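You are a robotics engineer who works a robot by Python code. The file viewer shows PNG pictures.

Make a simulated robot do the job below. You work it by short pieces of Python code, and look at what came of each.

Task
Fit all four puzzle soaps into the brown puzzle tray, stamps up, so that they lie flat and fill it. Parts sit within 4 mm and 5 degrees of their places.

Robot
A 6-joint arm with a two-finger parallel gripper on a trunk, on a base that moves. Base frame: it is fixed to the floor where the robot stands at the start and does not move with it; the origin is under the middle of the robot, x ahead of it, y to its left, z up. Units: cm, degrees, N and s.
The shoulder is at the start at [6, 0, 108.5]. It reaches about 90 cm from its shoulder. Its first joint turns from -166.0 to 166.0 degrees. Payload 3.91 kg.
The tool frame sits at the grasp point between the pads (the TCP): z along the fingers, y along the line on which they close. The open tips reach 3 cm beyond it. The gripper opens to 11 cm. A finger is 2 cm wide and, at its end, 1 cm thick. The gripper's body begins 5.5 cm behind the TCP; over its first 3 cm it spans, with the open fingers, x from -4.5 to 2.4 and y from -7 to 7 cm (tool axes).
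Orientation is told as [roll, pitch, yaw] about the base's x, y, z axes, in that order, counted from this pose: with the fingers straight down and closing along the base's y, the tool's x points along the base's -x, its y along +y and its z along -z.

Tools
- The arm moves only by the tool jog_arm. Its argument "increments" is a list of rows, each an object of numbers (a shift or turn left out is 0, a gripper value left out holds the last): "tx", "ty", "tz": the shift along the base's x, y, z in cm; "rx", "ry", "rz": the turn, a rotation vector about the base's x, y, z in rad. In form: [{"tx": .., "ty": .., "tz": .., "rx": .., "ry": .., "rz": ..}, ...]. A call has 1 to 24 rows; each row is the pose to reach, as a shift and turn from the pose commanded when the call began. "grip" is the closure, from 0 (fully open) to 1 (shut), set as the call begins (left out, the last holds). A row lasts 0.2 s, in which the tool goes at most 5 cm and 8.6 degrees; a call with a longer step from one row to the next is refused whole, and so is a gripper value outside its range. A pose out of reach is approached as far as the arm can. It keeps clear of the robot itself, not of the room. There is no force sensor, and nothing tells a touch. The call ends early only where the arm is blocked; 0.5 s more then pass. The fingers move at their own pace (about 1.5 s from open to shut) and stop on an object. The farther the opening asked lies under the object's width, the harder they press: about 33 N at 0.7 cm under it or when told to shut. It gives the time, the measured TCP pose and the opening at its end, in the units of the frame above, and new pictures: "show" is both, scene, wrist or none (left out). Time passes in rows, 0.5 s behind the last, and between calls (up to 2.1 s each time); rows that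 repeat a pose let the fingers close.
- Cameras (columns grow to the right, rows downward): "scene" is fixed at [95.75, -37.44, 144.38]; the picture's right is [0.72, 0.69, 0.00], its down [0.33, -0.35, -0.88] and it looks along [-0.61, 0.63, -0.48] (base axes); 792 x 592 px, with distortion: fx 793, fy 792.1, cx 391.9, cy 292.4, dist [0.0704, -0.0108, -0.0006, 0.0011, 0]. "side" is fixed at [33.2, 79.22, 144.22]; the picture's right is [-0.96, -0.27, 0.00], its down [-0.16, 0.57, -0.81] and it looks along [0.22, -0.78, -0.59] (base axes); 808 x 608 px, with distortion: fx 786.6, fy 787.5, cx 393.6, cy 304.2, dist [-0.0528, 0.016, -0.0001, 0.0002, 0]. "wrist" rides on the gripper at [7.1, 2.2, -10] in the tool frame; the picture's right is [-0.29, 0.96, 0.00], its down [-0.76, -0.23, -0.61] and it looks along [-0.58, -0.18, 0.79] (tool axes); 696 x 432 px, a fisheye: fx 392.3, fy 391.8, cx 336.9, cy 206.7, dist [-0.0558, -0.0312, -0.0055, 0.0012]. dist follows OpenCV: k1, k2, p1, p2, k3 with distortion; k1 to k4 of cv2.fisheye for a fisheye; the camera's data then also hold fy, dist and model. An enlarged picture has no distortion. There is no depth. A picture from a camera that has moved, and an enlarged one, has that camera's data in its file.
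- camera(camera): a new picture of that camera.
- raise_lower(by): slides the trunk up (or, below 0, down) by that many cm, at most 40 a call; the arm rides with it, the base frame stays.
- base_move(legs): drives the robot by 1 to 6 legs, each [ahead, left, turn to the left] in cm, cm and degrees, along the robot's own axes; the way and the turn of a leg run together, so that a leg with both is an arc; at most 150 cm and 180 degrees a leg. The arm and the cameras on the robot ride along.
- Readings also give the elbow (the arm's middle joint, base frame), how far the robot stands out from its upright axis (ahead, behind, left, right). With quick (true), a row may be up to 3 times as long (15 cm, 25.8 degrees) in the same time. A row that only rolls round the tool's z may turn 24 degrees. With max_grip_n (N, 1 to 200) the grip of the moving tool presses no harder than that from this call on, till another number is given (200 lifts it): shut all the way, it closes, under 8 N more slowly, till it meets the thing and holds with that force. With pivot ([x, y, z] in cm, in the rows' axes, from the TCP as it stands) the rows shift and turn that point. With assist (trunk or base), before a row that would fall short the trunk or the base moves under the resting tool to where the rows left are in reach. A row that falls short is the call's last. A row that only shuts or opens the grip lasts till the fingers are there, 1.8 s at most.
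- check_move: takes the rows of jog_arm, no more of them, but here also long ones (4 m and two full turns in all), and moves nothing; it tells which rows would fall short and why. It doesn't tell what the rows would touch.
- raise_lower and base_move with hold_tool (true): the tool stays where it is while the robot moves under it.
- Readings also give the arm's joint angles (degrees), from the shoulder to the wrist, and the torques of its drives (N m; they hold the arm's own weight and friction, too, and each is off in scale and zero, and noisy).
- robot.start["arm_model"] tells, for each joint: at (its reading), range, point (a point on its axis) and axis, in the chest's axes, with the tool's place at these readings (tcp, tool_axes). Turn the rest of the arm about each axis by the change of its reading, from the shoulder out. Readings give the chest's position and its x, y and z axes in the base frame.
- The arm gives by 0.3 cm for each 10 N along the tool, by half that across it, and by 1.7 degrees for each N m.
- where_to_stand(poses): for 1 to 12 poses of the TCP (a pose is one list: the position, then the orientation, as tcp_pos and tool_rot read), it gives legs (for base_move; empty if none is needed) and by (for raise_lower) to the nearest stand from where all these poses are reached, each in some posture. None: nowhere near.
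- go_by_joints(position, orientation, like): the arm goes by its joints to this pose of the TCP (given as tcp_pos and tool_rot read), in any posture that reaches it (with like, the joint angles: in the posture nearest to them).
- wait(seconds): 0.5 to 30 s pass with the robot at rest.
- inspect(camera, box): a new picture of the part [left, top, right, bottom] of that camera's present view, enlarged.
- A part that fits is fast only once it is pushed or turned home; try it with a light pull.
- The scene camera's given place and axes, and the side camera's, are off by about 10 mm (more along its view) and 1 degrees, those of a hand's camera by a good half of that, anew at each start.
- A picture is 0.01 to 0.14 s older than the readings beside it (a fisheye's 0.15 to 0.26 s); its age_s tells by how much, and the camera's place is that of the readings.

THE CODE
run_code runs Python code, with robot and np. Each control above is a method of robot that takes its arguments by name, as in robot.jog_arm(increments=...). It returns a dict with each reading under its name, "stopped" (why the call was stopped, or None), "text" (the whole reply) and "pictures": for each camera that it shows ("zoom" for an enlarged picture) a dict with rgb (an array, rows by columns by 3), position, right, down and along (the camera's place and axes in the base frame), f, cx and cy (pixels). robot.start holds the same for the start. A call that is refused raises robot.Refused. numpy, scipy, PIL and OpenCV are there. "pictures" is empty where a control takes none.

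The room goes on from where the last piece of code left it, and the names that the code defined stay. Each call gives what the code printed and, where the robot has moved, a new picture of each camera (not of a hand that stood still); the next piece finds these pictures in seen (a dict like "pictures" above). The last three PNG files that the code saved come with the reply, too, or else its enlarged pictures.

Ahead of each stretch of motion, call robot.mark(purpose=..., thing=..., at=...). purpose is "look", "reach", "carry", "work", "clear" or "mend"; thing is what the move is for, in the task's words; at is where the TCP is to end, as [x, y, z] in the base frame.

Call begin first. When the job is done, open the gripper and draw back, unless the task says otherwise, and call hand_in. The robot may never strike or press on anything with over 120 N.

Request:
begin()

```text
The code runs in /workdir/runs/start0.
time_s: 0.0
tcp_pos: [44.07, -14.33, 121.3]
tool_rot: [0.0, 0.1, 0.0]
gripper_width: 10.99
joint angles: [20.7, 15.8, 0.0, 73.4, 0.0, 90.8, -20.7]
joint torques: [0.67, -11.46, 0.72, -7.22, -0.04, 0.11, -0.14]
elbow: [12.67, -2.3, 144.58]
trunk travel left (down, up): [-52.5, 6.5]
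robot x, y, heading: [0.12, 0.04, 0.0]
stands out: [49.0, 29.6, 29.6, 29.6]
chest position: [0.03, 0.05, 108.6]
chest axes: [[1.0, 0.0, -0.0004], [0.0, 1.0, -0.0002], [0.0004, 0.0002, 1.0]]
at 0 s; pictures: scene, wrist, side
```

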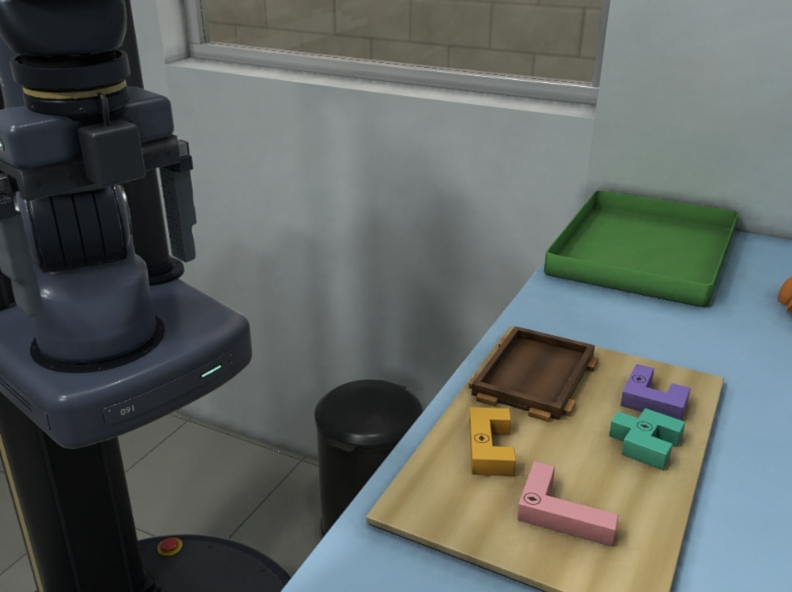

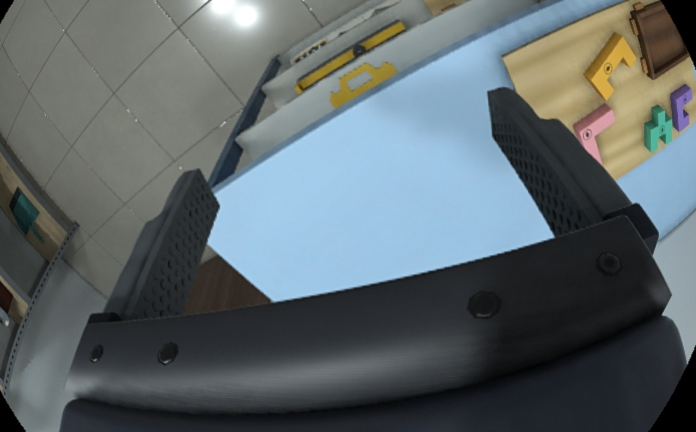

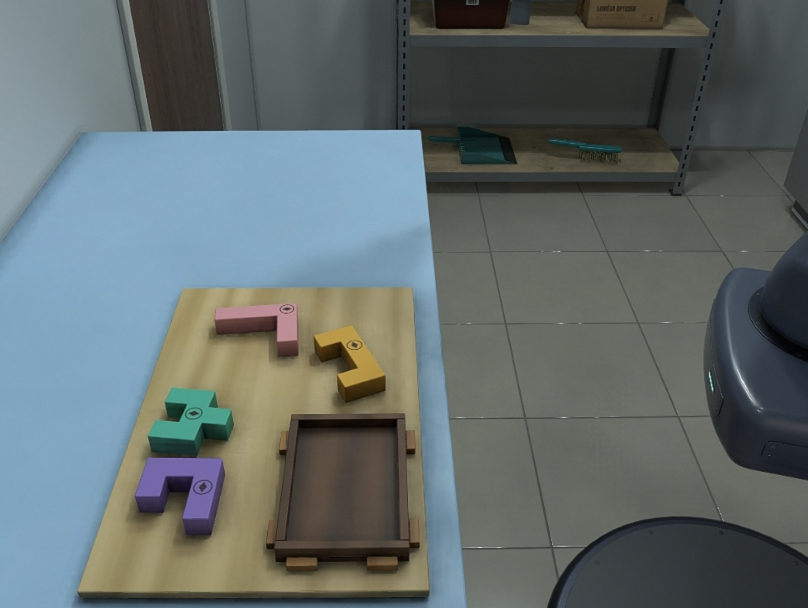

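```python
import numpy as np, cv2, json
from PIL import Image
print(robot.start.keys())
print(robot.start['arm_model'])
for k,v in robot.start['pictures'].items():
    print(k,{a:(b if a!='rgb' else b.shape) for a,b in v.items()})
Z={}
r=robot.inspect(camera='side',box=[120,280,440,590]); Z['side_all']=r['pictures']['zoom']; print(r['text'])
print({a:(b if a!='rgb' else b.shape) for a,b in Z['side_all'].items()})
r=robot.inspect(camera='scene',box=[450,310,710,560]); Z['scene_all']=r['pictures']['zoom']
print({a:(b if a!='rgb' else b.shape) for a,b in Z['scene_all'].items()})
```

```text
dict_keys(['stopped', 'text', 'time_s', 'tcp_pos', 'tool_rot', 'gripper_width', 'joint angles', 'joint torques', 'elbow', 'trunk travel left (down, up)', 'robot x, y, heading', 'stands out', 'chest position', 'chest axes', 'pictures', 'arm_model'])
{'at': [20.71, 15.76, 0.0, 73.44, -0.01, 90.8, -20.72], 'range': [[-164.0, 164.0], [-84.0, 118.0], [0.0, 0.0], [2.0, 152.0], [-164.0, 164.0], [-115.0, 115.0], [-172.0, 172.0]], 'point': [[5.96, -0.02, -16.54], [5.95, -0.02, 0.02], [8.72, -1.07, 10.53], [12.49, -2.5, 35.87], [22.58, -6.32, 33.02], [43.95, -14.4, 33.34], [43.95, -14.4, 26.34]], 'axis': [[0.0004, 0.0002, -1.0], [0.3537, 0.9354, 0.0003], [0.0, 0.0, 0.0], [0.3537, 0.9354, 0.0003], [0.9353, -0.3537, 0.0142], [0.3537, 0.9354, 0.0002], [0.0003, 0.0001, -1.0]], 'slides': [False, False, False, False, False, False, False], 'tcp': [43.96, -14.4, 12.84], 'tool_axes': [[-1.0, -0.0001, -0.0003], [-0.0001, 1.0, 0.0001], [0.0003, 0.0001, -1.0]]}
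scene {'position': array([ 95.75, -37.44, 144.38]), 'right': array([0.7224, 0.6914, 0.    ]), 'down': array([ 0.332 , -0.3469, -0.8772]), 'along': array([-0.6065,  0.6337, -0.4802]), 'f': 793.0, 'cx': 391.9, 'cy': 292.4, 'fy': 792.1, 'dist': array([ 0.0704, -0.0108, -0.0006,  0.0011,  0.    ]), 'model': 'radial', 'age_s': 0.089, 'rgb': (592, 792, 3)}
wrist {'position': array([ 36.96, -12.05, 131.1 ]), 'right': array([ 0.2908,  0.9568, -0.0012]), 'down': array([ 0.7609, -0.2305,  0.6065]), 'along': array([ 0.58  , -0.1773, -0.7951]), 'f': 392.3, 'cx': 336.9, 'cy': 206.7, 'fy': 391.8, 'dist': array([-0.0558, -0.0312, -0.0055,  0.0012]), 'model': 'fisheye', 'age_s': 0.173, 'rgb': (432, 696, 3)}
side {'position': array([ 33.2 ,  79.22, 144.22]), 'right': array([-0.9641, -0.2655,  0.    ]), 'down': array([-0.1556,  0.5651, -0.8102]), 'along': array([ 0.2151, -0.7812, -0.5861]), 'f': 786.6, 'cx': 393.6, 'cy': 304.2, 'fy': 787.5, 'dist': array([-0.0528,  0.016 , -0.0001,  0.0002,  0.    ]), 'model': 'radial', 'age_s': 0.048, 'rgb': (608, 808, 3)}
1.94 times; it has an f, cx and cy of its own
{'position': array([ 33.2 ,  79.22, 144.22]), 'right': array([-0.9641, -0.2655,  0.    ]), 'down': array([-0.1556,  0.5651, -0.8102]), 'along': array([ 0.2151, -0.7812, -0.5861]), 'f': 1528.6, 'cx': 627.9, 'cy': 47.1, 'age_s': 0.048, 'rgb': (609, 808, 3)}
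{'position': array([ 95.75, -37.44, 144.38]), 'right': array([0.7224, 0.6914, 0.    ]), 'down': array([ 0.332 , -0.3469, -0.8772]), 'along': array([-0.6065,  0.6337, -0.4802]), 'f': 1876.0, 'cx': -43.9, 'cy': -41.4, 'age_s': 0.089, 'rgb': (588, 792, 3)}
at 0 s; pictures: 002_zoom.png, 003_zoom.png
```

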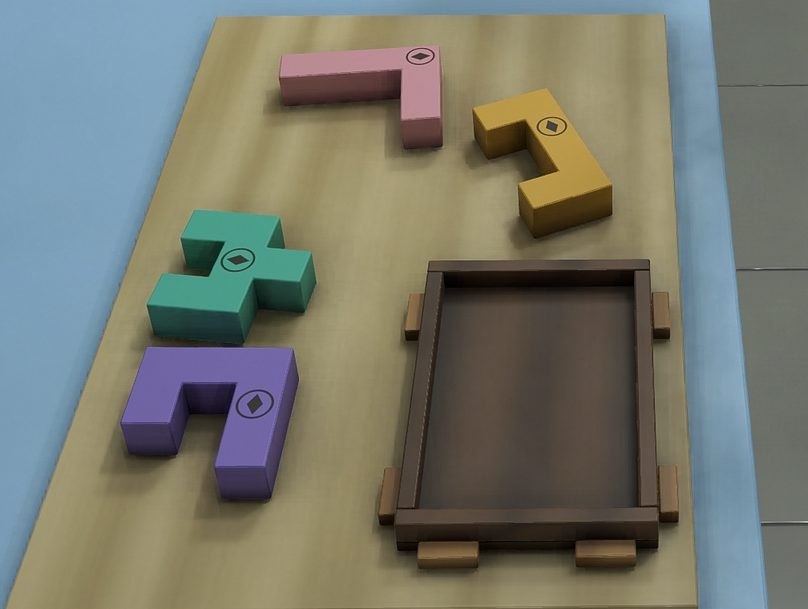

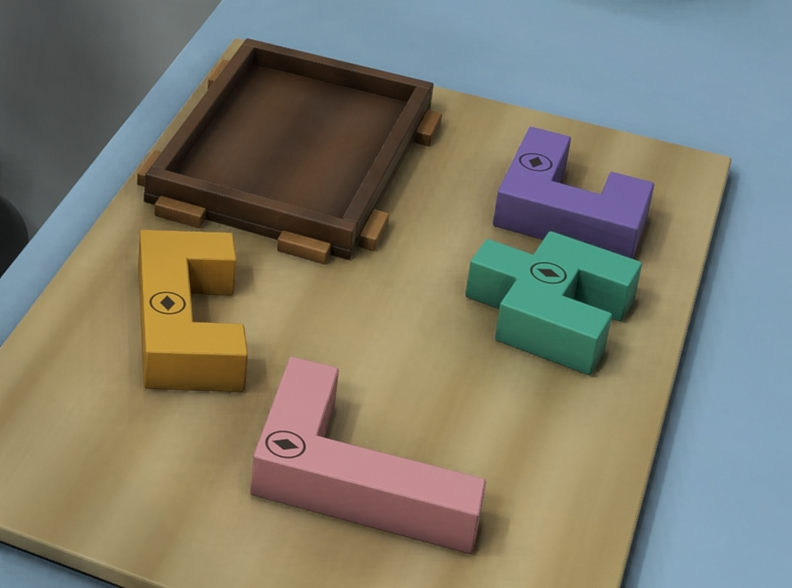

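```python
def zoom(cam,box,name):
    r=robot.inspect(camera=cam,box=box); p=r['pictures']['zoom']; Z[name]=p
    Image.fromarray(p['rgb']).save(name+'.png'); print(name,p['rgb'].shape,p['f'],p['cx'],p['cy'])
    return p
zoom('side',[250,395,440,590],'s_tray')
zoom('side',[200,285,400,415],'s_py')
zoom('side',[110,380,260,545],'s_tp')
```

```text
s_tray (609, 808, 3) 2430.0 555.6 -280.6
s_py (609, 808, 3) 3164.7 782.1 119.7
s_tp (609, 808, 3) 2860.9 1169.2 -276.0
at 0 s; pictures: s_tray.png, s_py.png, s_tp.png
```

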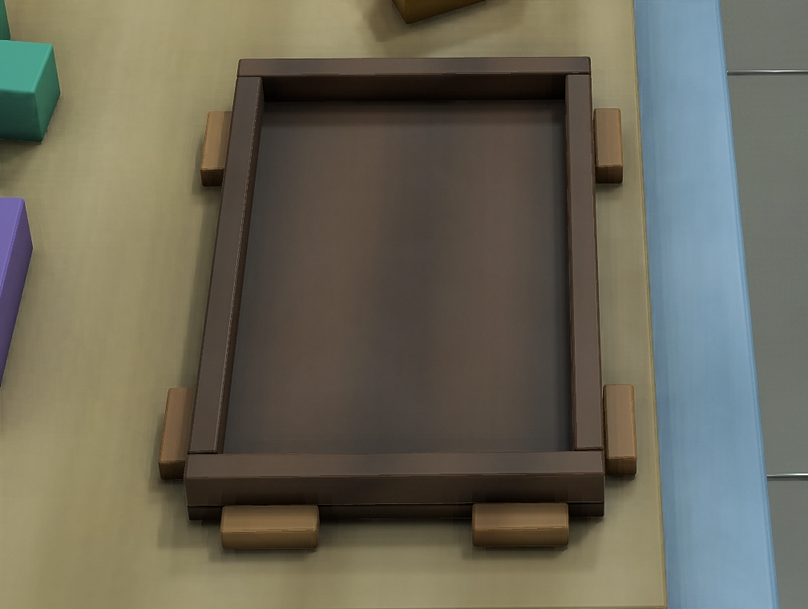

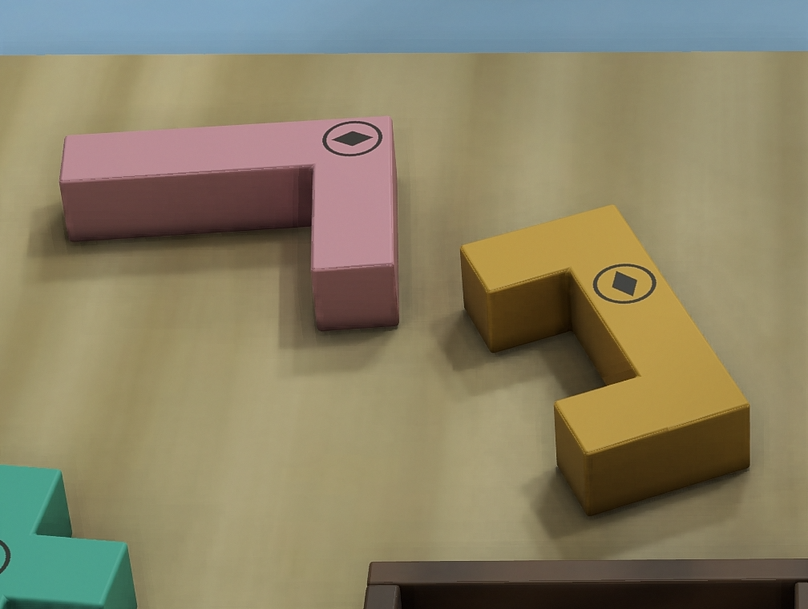

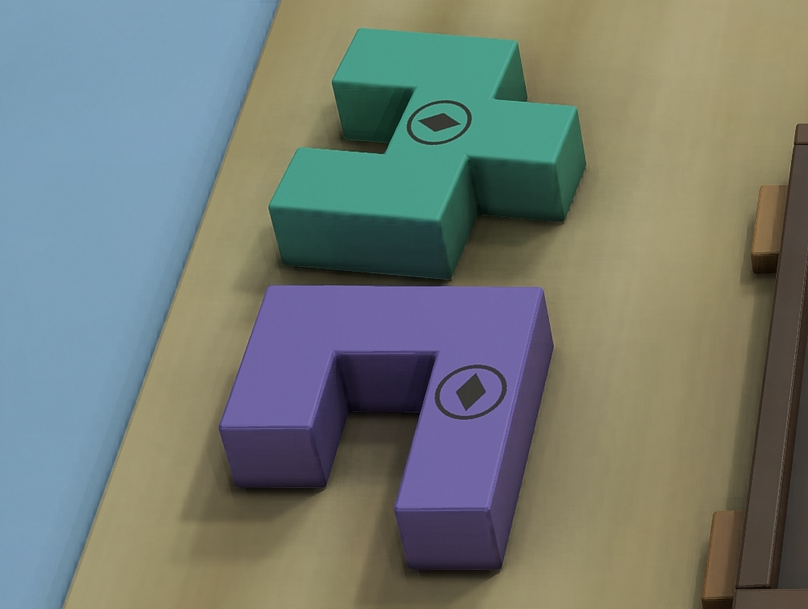

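```python
zoom('scene',[460,315,610,430],'c_tray')
zoom('scene',[455,395,635,555],'c_py')
zoom('scene',[585,355,715,475],'c_tp')
```

```text
c_tray (588, 792, 3) 4054.4 -331.8 -115.2
c_py (588, 792, 3) 2931.1 -165.0 -376.9
c_tp (588, 792, 3) 3902.1 -860.2 -305.2
at 0 s; pictures: c_tray.png, c_py.png, c_tp.png
```

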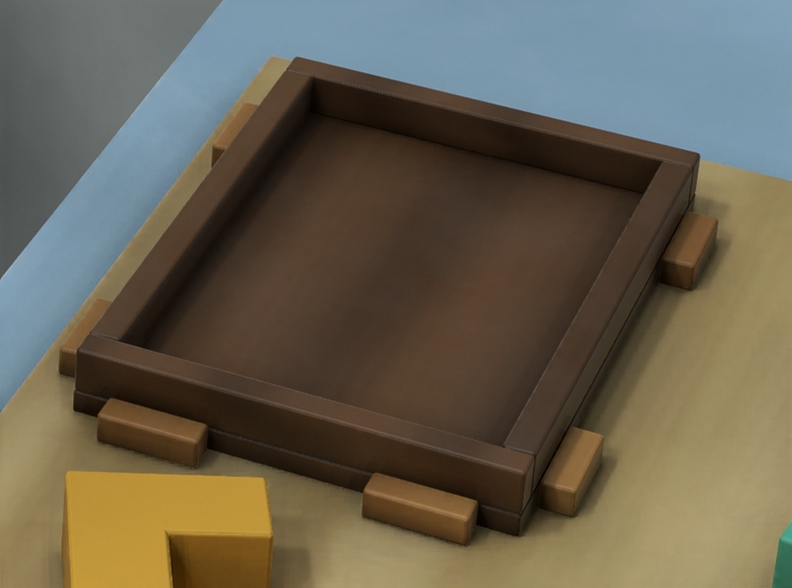

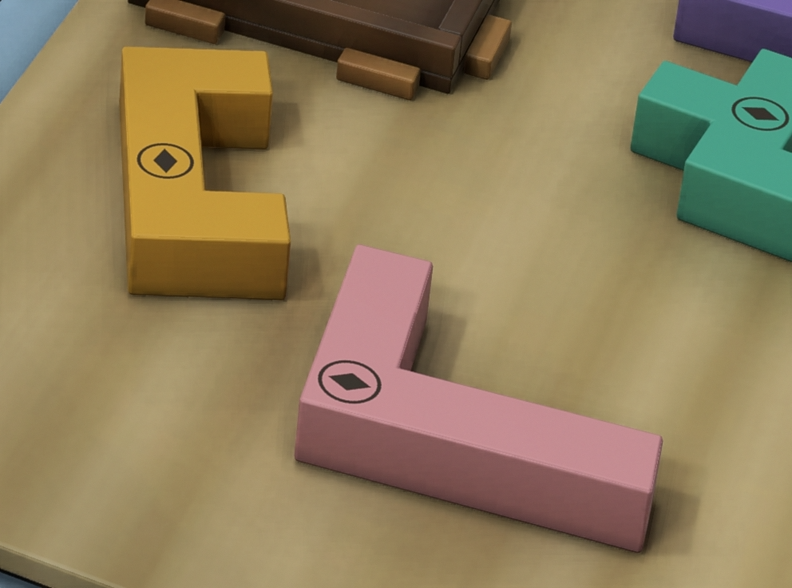

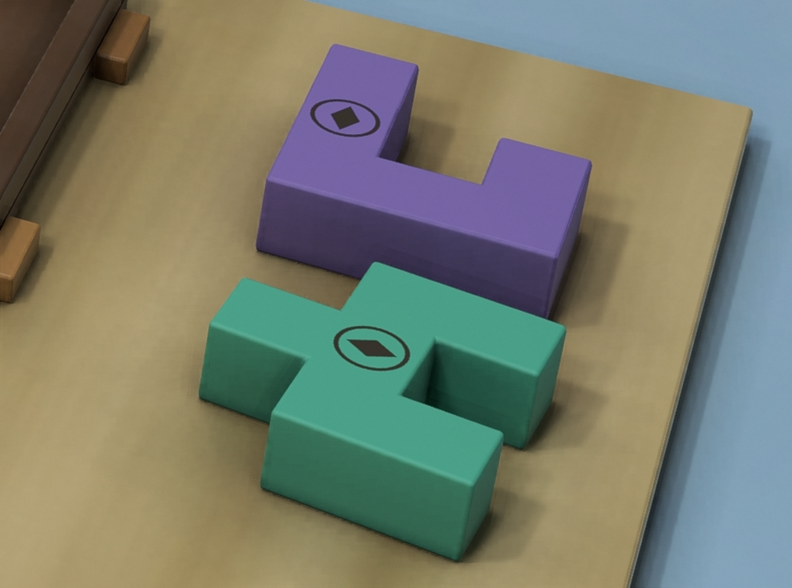

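```python
def ray(p,uv):
    d=p['along']+p['right']*(uv[0]-p['cx'])/p['f']+p['down']*(uv[1]-p['cy'])/p['f']
    return d/np.linalg.norm(d)
def tri(p1,u1,p2,u2):
    d1,d2=ray(p1,u1),ray(p2,u2)
    t=np.linalg.lstsq(np.c_[d1,-d2],p2['position']-p1['position'],rcond=None)[0]
    a=p1['position']+t[0]*d1;b=p2['position']+t[1]*d2
    return (a+b)/2,np.linalg.norm(a-b)
C={}
C['pink']=('s_py','c_py',[((391,117),(301,400)),((65,137),(651,490)),((61,181),(661,437)),((314,165),(399,369)),((312,269),(432,263)),((395,264),(358,246))])
C['yellow']=('s_py','c_py',[((613,205),(133,237)),((461,246),(289,241)),((490,292),(285,195)),((570,269),(204,190)),((639,376),(196,92)),((555,403),(271,94)),((589,453),(267,51)),((749,404),(123,47))])
C['teal']=('s_tp','c_tp',[((359,29),(473,485)),((517,40),(273,413)),((495,99),(306,359)),((578,106),(210,324)),((560,165),(243,278)),((469,156),(343,309)),((441,221),(374,261)),((269,207),(566,325)),((299,149),(539,376)),((386,153),(435,341)),((414,88),(401,395)),((332,82),(503,432))])
C['purple']=('s_tp','c_tp',[((268,286),(556,257)),((543,288),(267,180)),((490,509),(333,44)),((396,509),(418,65)),((438,352),(380,157)),((336,351),(483,184)),((311,427),(502,138)),((220,427),(591,160))])
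C['tray_out']=('s_tray','c_tray',[((239,59),(528,473)),((590,57),(79,349)),((603,474),(296,57)),((186,478),(699,154))])
C['tray_in']=('s_tray','c_tray',[((262,76),(503,446)),((566,74),(119,340)),((575,451),(313,77)),((217,454),(664,162))])
for k,(a,b,L) in C.items():
    P=[]
    for u,v in L:
        x,e=tri(Z[a],u,Z[b],v);P.append(x);print(k,x.round(2),round(e,2))
    P=np.array(P);print('  edges',np.linalg.norm(P-np.roll(P,-1,0),axis=1).round(2))
```

```text
pink [64.52 11.28 90.72] 1.8
pink [72.95 14.57 90.84] 1.34
pink [72.17 16.42 90.77] 1.33
pink [65.76 13.96 90.71] 1.7
pink [64.04 18.18 90.58] 1.59
pink [62.04 17.41 90.54] 1.79
  edges [9.05 2.01 6.87 4.56 2.15 6.61]
yellow [57.16 13.49 90.53] 1.98
yellow [60.55 16.26 90.57] 1.78
yellow [59.19 17.87 90.47] 1.89
yellow [57.4  16.45 90.52] 1.91
yellow [54.33 20.05 90.35] 1.96
yellow [56.07 21.53 90.32] 1.81
yellow [54.67 23.16 90.31] 1.92
yellow [51.28 20.37 90.31] 2.01
  edges [4.37 2.1  2.28 4.74 2.28 2.15 4.39 9.05]
teal [71.39 27.76 90.47] 1.0
teal [67.03 27.02 90.42] 1.2
teal [66.59 29.27 90.34] 1.18
teal [64.35 28.95 90.32] 1.29
teal [63.94 31.06 90.21] 1.35
teal [66.29 31.45 90.34] 1.19
teal [65.91 33.7  90.24] 1.09
teal [70.32 34.44 90.32] 0.84
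teal [70.68 32.32 90.32] 0.92
teal [68.4  31.87 90.32] 1.01
teal [68.81 29.5  90.43] 1.03
teal [71.04 29.85 90.44] 0.94
  edges [4.42 2.29 2.27 2.15 2.39 2.29 4.47 2.15 2.32 2.41 2.26 2.13]
purple [68.97 36.82 90.2 ] 0.77
purple [62.43 35.04 90.09] 1.14
purple [60.64 41.59 89.92] 1.03
purple [62.7  42.17 89.95] 0.92
purple [63.97 37.68 90.12] 1.06
purple [66.34 38.31 90.16] 0.93
purple [65.76 40.54 90.06] 0.85
purple [67.8  41.13 90.1 ] 0.72
  edges [6.78 6.79 2.14 4.67 2.46 2.31 2.12 4.47]
tray_out [58.68 27.73 89.87] 1.58
tray_out [48.05 24.84 89.75] 2.07
tray_out [43.66 39.68 89.28] 1.79
tray_out [54.24 42.61 89.36] 1.27
  edges [11.01 15.48 10.98 15.53]
tray_in [57.7  28.24 89.84] 1.58
tray_in [48.56 25.76 89.76] 1.98
tray_in [44.58 39.15 89.28] 1.79
tray_in [53.76 41.68 89.36] 1.35
  edges [ 9.46 13.98  9.52 14.01]
at 0 s; pictures: none, as the robot has not moved
```

```python
SH={'pink':[(0,0),(1,0),(2,0),(3,0),(0,1),(0,2)],
'yellow':[(0,0),(1,0),(0,1),(0,2),(0,3),(1,3)],
'teal':[(1,0),(2,0),(0,1),(1,1),(1,2),(2,2)],
'purple':[(0,0),(1,0),(2,0),(0,1),(0,2),(2,1)]}
def rotc(c,k):
    for _ in range(k): c=[(-y,x) for x,y in c]
    return c
def places(n):
    out=[]
    for k in range(4):
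        c=rotc(SH[n],k)
        for dx in range(-4,8):
            for dy in range(-4,10):
                s=[(x+dx,y+dy) for x,y in c]
                if all(0<=x<4 and 0<=y<6 for x,y in s): out.append((k,dx,dy,frozenset(s)))
    return out
names=list(SH);sols=[]
def rec(i,used,cur):
    if i==4: sols.append(list(cur));return
    for p in places(names[i]):
        if not(p[3]&used): rec(i+1,used|p[3],cur+[p])
rec(0,frozenset(),[])
for s in sols:
    print([(n,p[:3]) for n,p in zip(names,s)])
    for y in range(5,-1,-1):
        print(' '.join(next({'pink':'K','yellow':'Y','teal':'T','purple':'U'}[n] for n,p in zip(names,s) if (x,y) in p[3]) for x in range(4)))
zoom('wrist',[560,0,696,170],'w0_board')
zoom('wrist',[450,60,680,260],'w0_fr')
zoom('scene',[0,90,230,330],'c0_grip')
```

```text
[('pink', (0, 0, 0)), ('yellow', (3, 0, 5)), ('teal', (0, 0, 2)), ('purple', (1, 3, 1))]
Y Y Y Y
Y T T Y
T T U U
K T T U
K U U U
K K K K
[('pink', (2, 3, 5)), ('yellow', (1, 3, 0)), ('teal', (2, 3, 3)), ('purple', (3, 0, 4))]
K K K K
U U U K
U T T K
U U T T
Y T T Y
Y Y Y Y
w0_board (696, 696, 3) 341.9 -37.4 733.1
w0_fr (696, 696, 3) 504.2 -151.3 473.3
c0_grip (588, 792, 3) 1951.7 995.6 495.0
at 0 s; pictures: w0_board.png, w0_fr.png, c0_grip.png
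```

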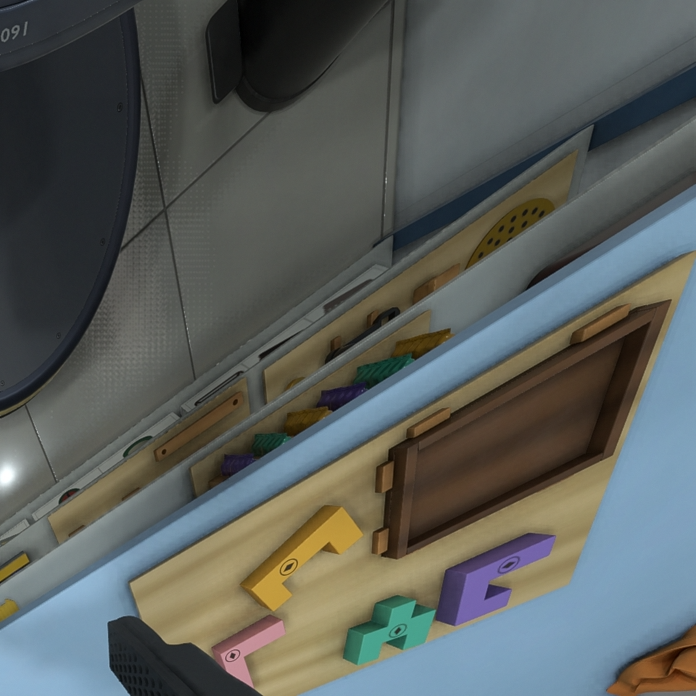

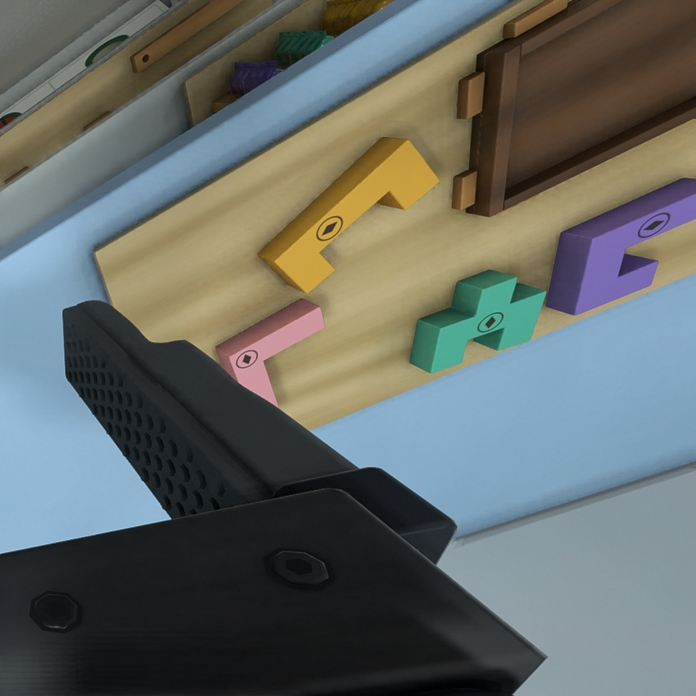

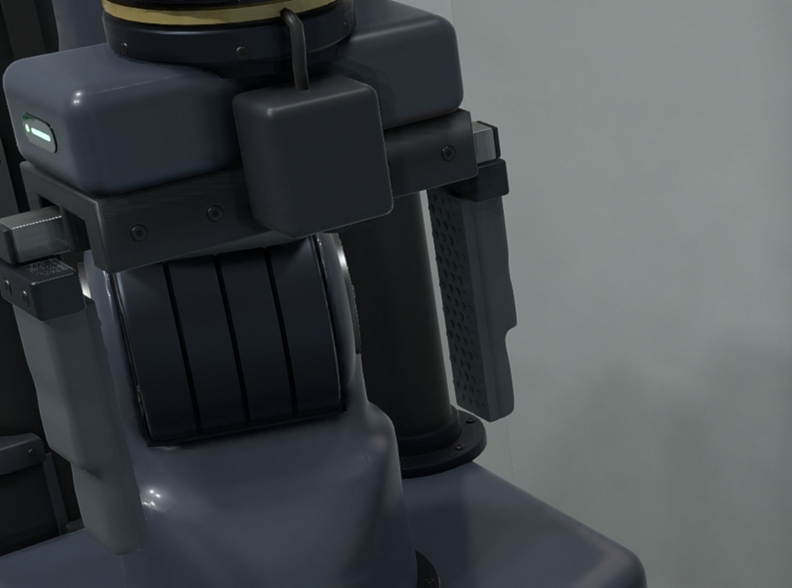

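```python
def onz(p,uv,z):
    d=ray(p,uv);return p['position']+d*(z-p['position'][2])/d[2]
S=robot.start['pictures']
def und(p,uv):
    K=np.array([[p['f'],0,p['cx']],[0,p['fy'],p['cy']],[0,0,1]])
    a=np.array([[uv]],float)
    n=(cv2.fisheye.undistortPoints(a,K,p['dist']) if p['model']=='fisheye' else cv2.undistortPoints(a,K,p['dist']))[0,0]
    return (n[0]*p['f']+p['cx'],n[1]*p['f']+p['cy'])
for uv in [(421,130),(440,350),(466,607)]: print('edge side',onz(S['side'],und(S['side'],uv),87).round(1))
for uv in [(283,590),(420,415),(540,265)]: print('edge scene',onz(S['scene'],und(S['scene'],uv),87).round(1))
for uv in [(215,102),(208,30),(265,110),(300,95),(240,85)]: print('bin',onz(Z['w0_board'],uv,1).round(1))
for uv in [(190,495),(393,250),(392,100)]: print('floor',onz(Z['w0_board'],uv,0).round(1))
# heights from vertical edges
def height(p,top3d,uv):
    d=ray(p,uv);A=np.c_[d,[0,0,1.]];t=np.linalg.lstsq(A,top3d-p['position'],rcond=None)[0];return t[1]
for p,t,b in [('c_py',(301,400),(296,461)),('c_py',(651,490),(641,550)),('s_py',(589,453),(590,515)),('c_tp',(473,485),(458,560)),('c_tray',(313,77),(311,113)),('s_tray',(566,74),(565,99)),('c_tray',(528,473),(520,535))]:
    print(p,round(height(Z[p],onz(Z[p],t,90.2),b),2))
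poses=[[67.5,30.5,92.5,0,0,9.6],[65.5,37,92.5,0,0,-75],[68.3,14,92.5,0,0,-69],[55.5,18,92.5,0,0,39],[50,34.5,93,0,0,15],[55,33.5,93,0,0,15],[52.7,28,93,0,0,-75],[49.7,39,93,0,0,-75],[67.5,30.5,102,0,0,9.6],[65.5,37,102,0,0,-75]]
print(robot.where_to_stand(poses=poses)['text'])
```

```text
edge side [ 63.6 -49.7  87. ]
edge side [46.7 10.2 87. ]
edge side [37.4 41.9 87. ]
edge scene [54.4 -8.2 87. ]
edge scene [46.4 18.9 87. ]
edge scene [34.1 61.3 87. ]
bin [-4.5 52.8  1. ]
bin [-12.5  50.6   1. ]
bin [-0.6 62.5  1. ]
bin [-0.4 68.7  1. ]
bin [-4.9 57.2  1. ]
floor [63.2 54.6  0. ]
floor [26.7 95.2  0. ]
floor [ 5.3 87.1  0. ]
c_py 2.13
c_py 2.06
s_py 2.13
c_tp 2.05
c_tray 1.08
s_tray 1.1
c_tray 1.71
legs: [[15.0, 7.5, 0.0]]
by: 0.0
at 0 s; pictures: scene, wrist, side
```

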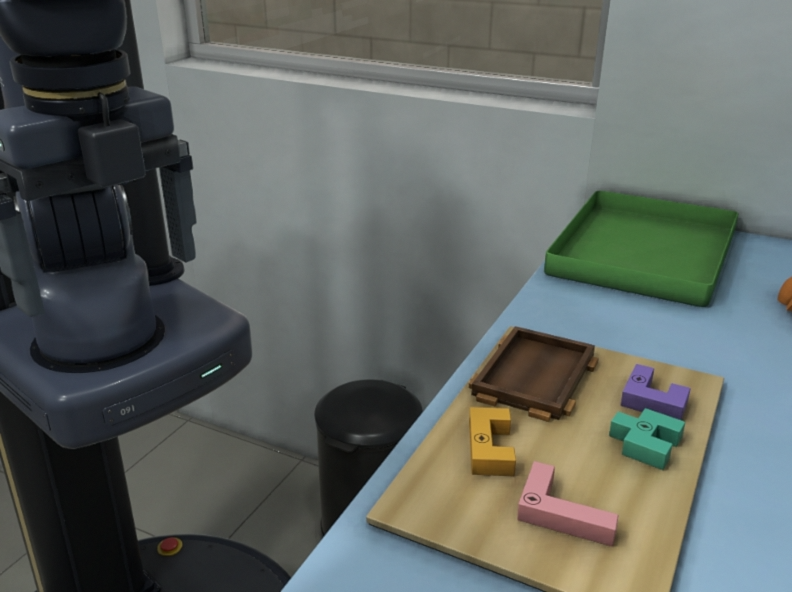

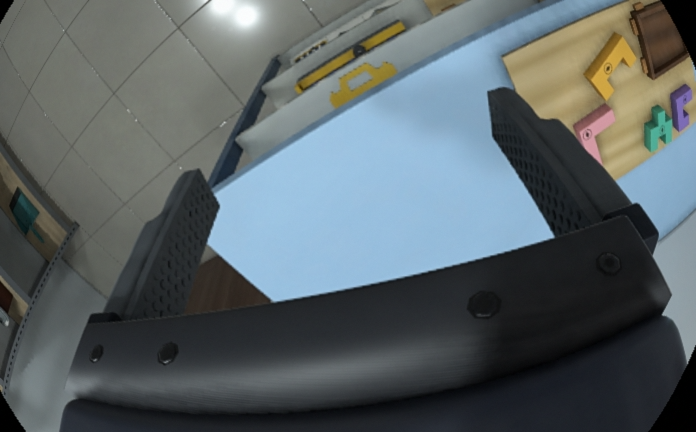

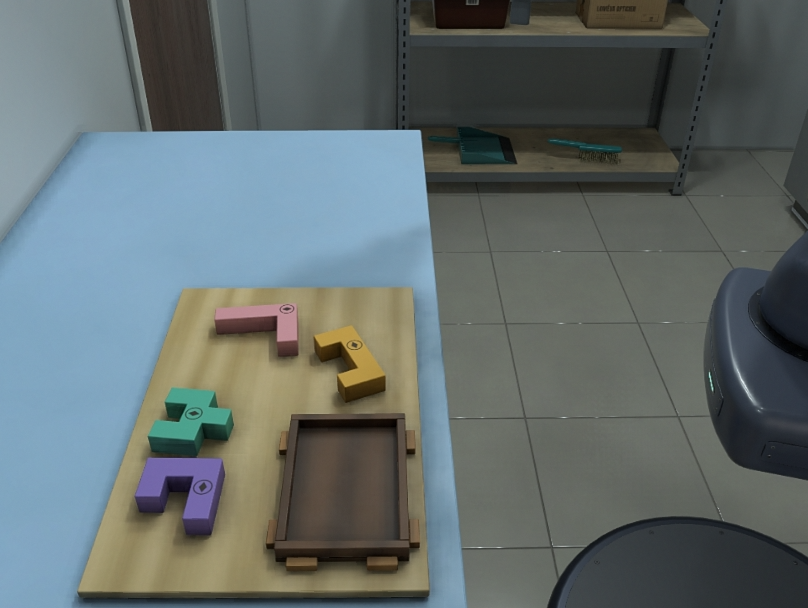

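```python
zoom('wrist',[165,160,235,230],'w0_tipL')
zoom('wrist',[475,80,545,150],'w0_tipR')
zoom('scene',[140,150,220,275],'c0_tipR')
print(Z['w0_tipL']['position'],Z['w0_tipL']['along'])
```

```text
w0_tipL (696, 696, 3) 2596.4 1315.3 432.5
w0_tipR (696, 696, 3) 2596.4 -961.2 1049.7
c0_tipR (588, 792, 3) 3743.6 1390.7 669.1
[ 36.96 -12.05 131.1 ] [ 0.58   -0.1773 -0.7951]
at 0 s; pictures: w0_tipL.png, w0_tipR.png, c0_tipR.png
```

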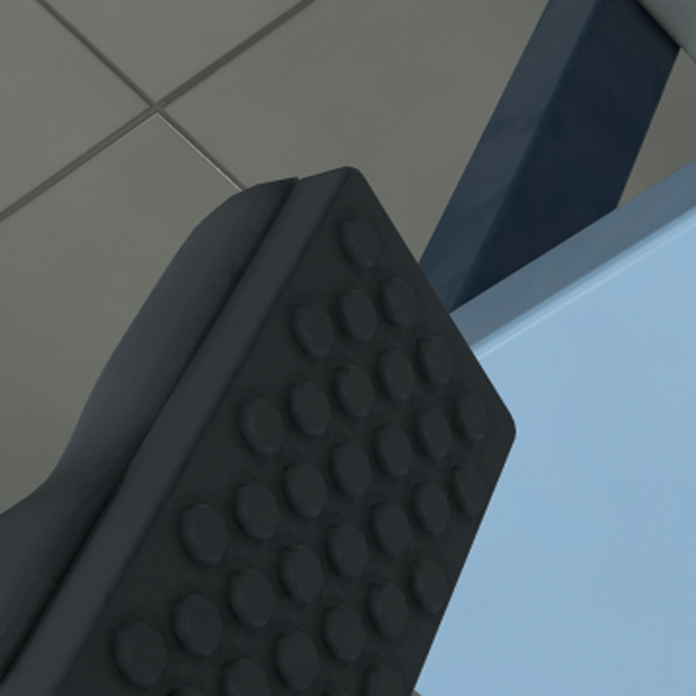

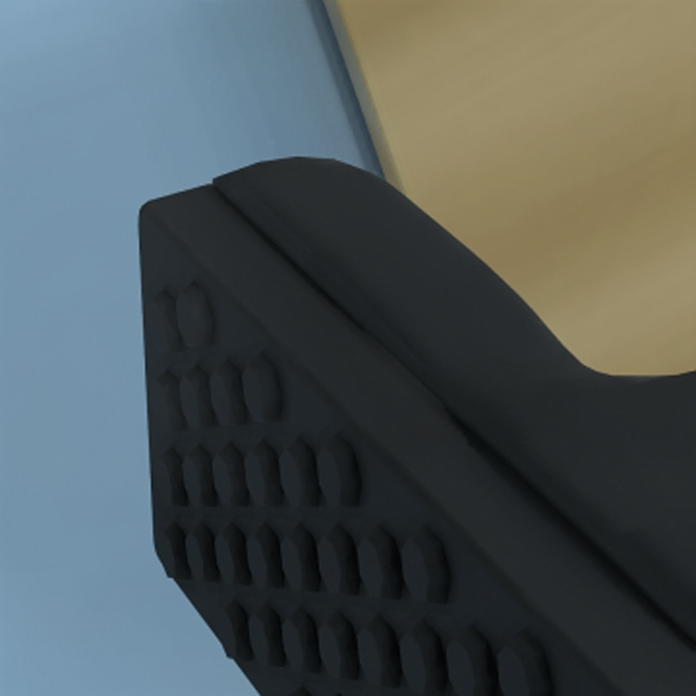

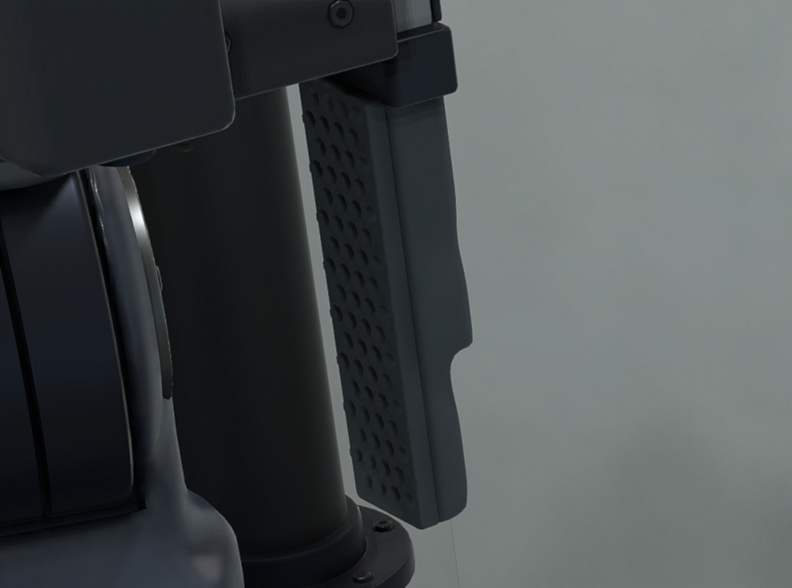

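```python
robot.mark(purpose='reach',thing='teal puzzle soap',at=[67.5,30.7,92.5])
R0=robot.start
r=robot.base_move(legs=[[7,13,0]])
print(r['text'])
last=r
```

```text
time_s: 1.6
tcp_pos: [50.98, -1.3, 121.13]
tool_rot: [0.0, 0.2, 0.1]
gripper_width: 10.99
joint angles: [20.7, 15.7, 0.0, 73.5, 0.0, 90.8, -20.7]
joint torques: [0.35, -12.05, 0.96, -7.23, -0.08, 0.1, -0.1]
elbow: [19.58, 10.3, 144.1]
trunk travel left (down, up): [-52.5, 6.5]
robot x, y, heading: [7.02, 12.77, 0.3]
stands out: [49.0, 29.6, 29.6, 29.6]
chest position: [7.07, 13.07, 108.63]
chest axes: [[1.0, 0.0013, -0.0005], [-0.0013, 1.0, -0.0003], [0.0005, 0.0003, 1.0]]
at 2 s; pictures: scene, wrist, side
```

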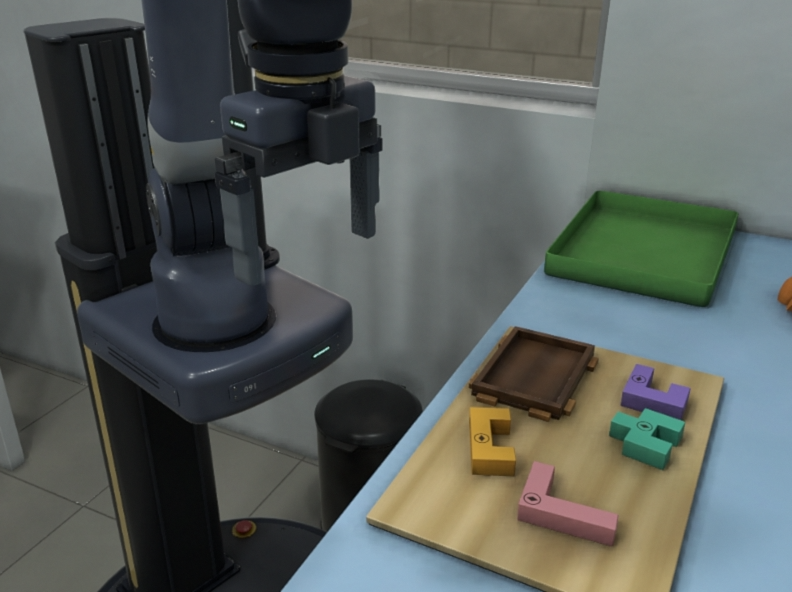

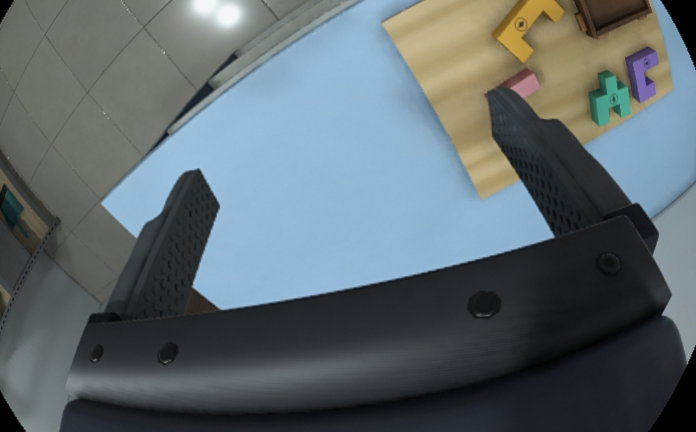

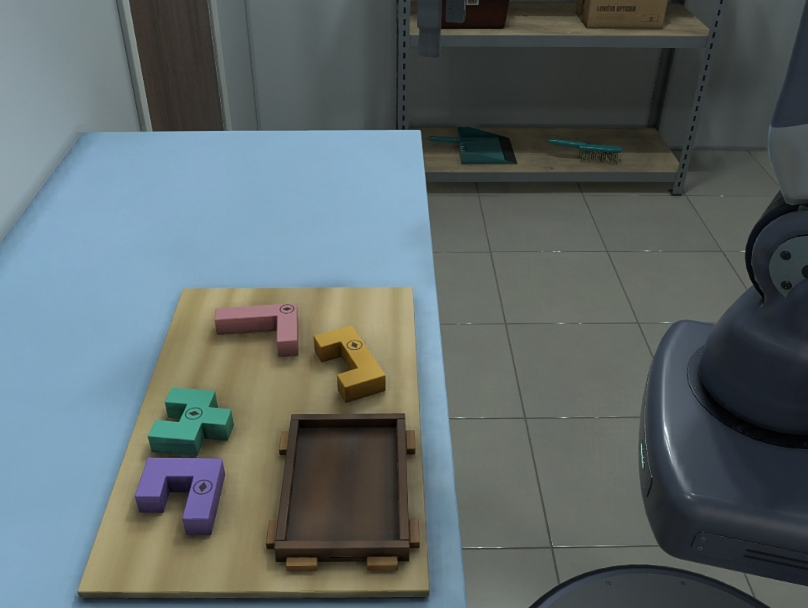

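```python
from scipy.spatial.transform import Rotation as Rot
ST={0:R0,1:last}   # readings at each stop
zoom('wrist',[530,10,680,140],'w1_board')
zoom('scene',[205,215,290,300],'c1_tipL')
zoom('scene',[320,165,405,250],'c1_tipR')
zoom('side',[390,0,470,70],'s1_tip')
print({a:b for a,b in Z['w1_board'].items() if a!='rgb'})
print(robot.check_move(increments=[dict(tx=16.5,ty=32,tz=-20,rz=0.17),dict(tx=16.5,ty=32,tz=-29,rz=0.17),dict(tx=14.5,ty=38,tz=-29,rz=-1.3),dict(tx=-1,ty=40,tz=-28,rz=-1.3)])['text'])
```

```text
w1_board (696, 696, 3) 356.4 -68.4 764.2
c1_tipL (588, 792, 3) 5487.7 1392.4 535.0
c1_tipR (588, 792, 3) 5493.0 599.3 881.3
s1_tip (609, 808, 3) 6720.6 90.6 2617.0
{'position': array([ 43.83,   0.95, 131.23]), 'right': array([ 2.891e-01,  9.573e-01, -7.000e-04]), 'down': array([ 0.7613, -0.2294,  0.6064]), 'along': array([ 0.5804, -0.1759, -0.7951]), 'f': 356.4, 'cx': -68.4, 'cy': 764.2, 'age_s': 0.162}
every row is in reach
at 2 s; pictures: scene, wrist, side, c1_tipL.png, c1_tipR.png, s1_tip.png
```

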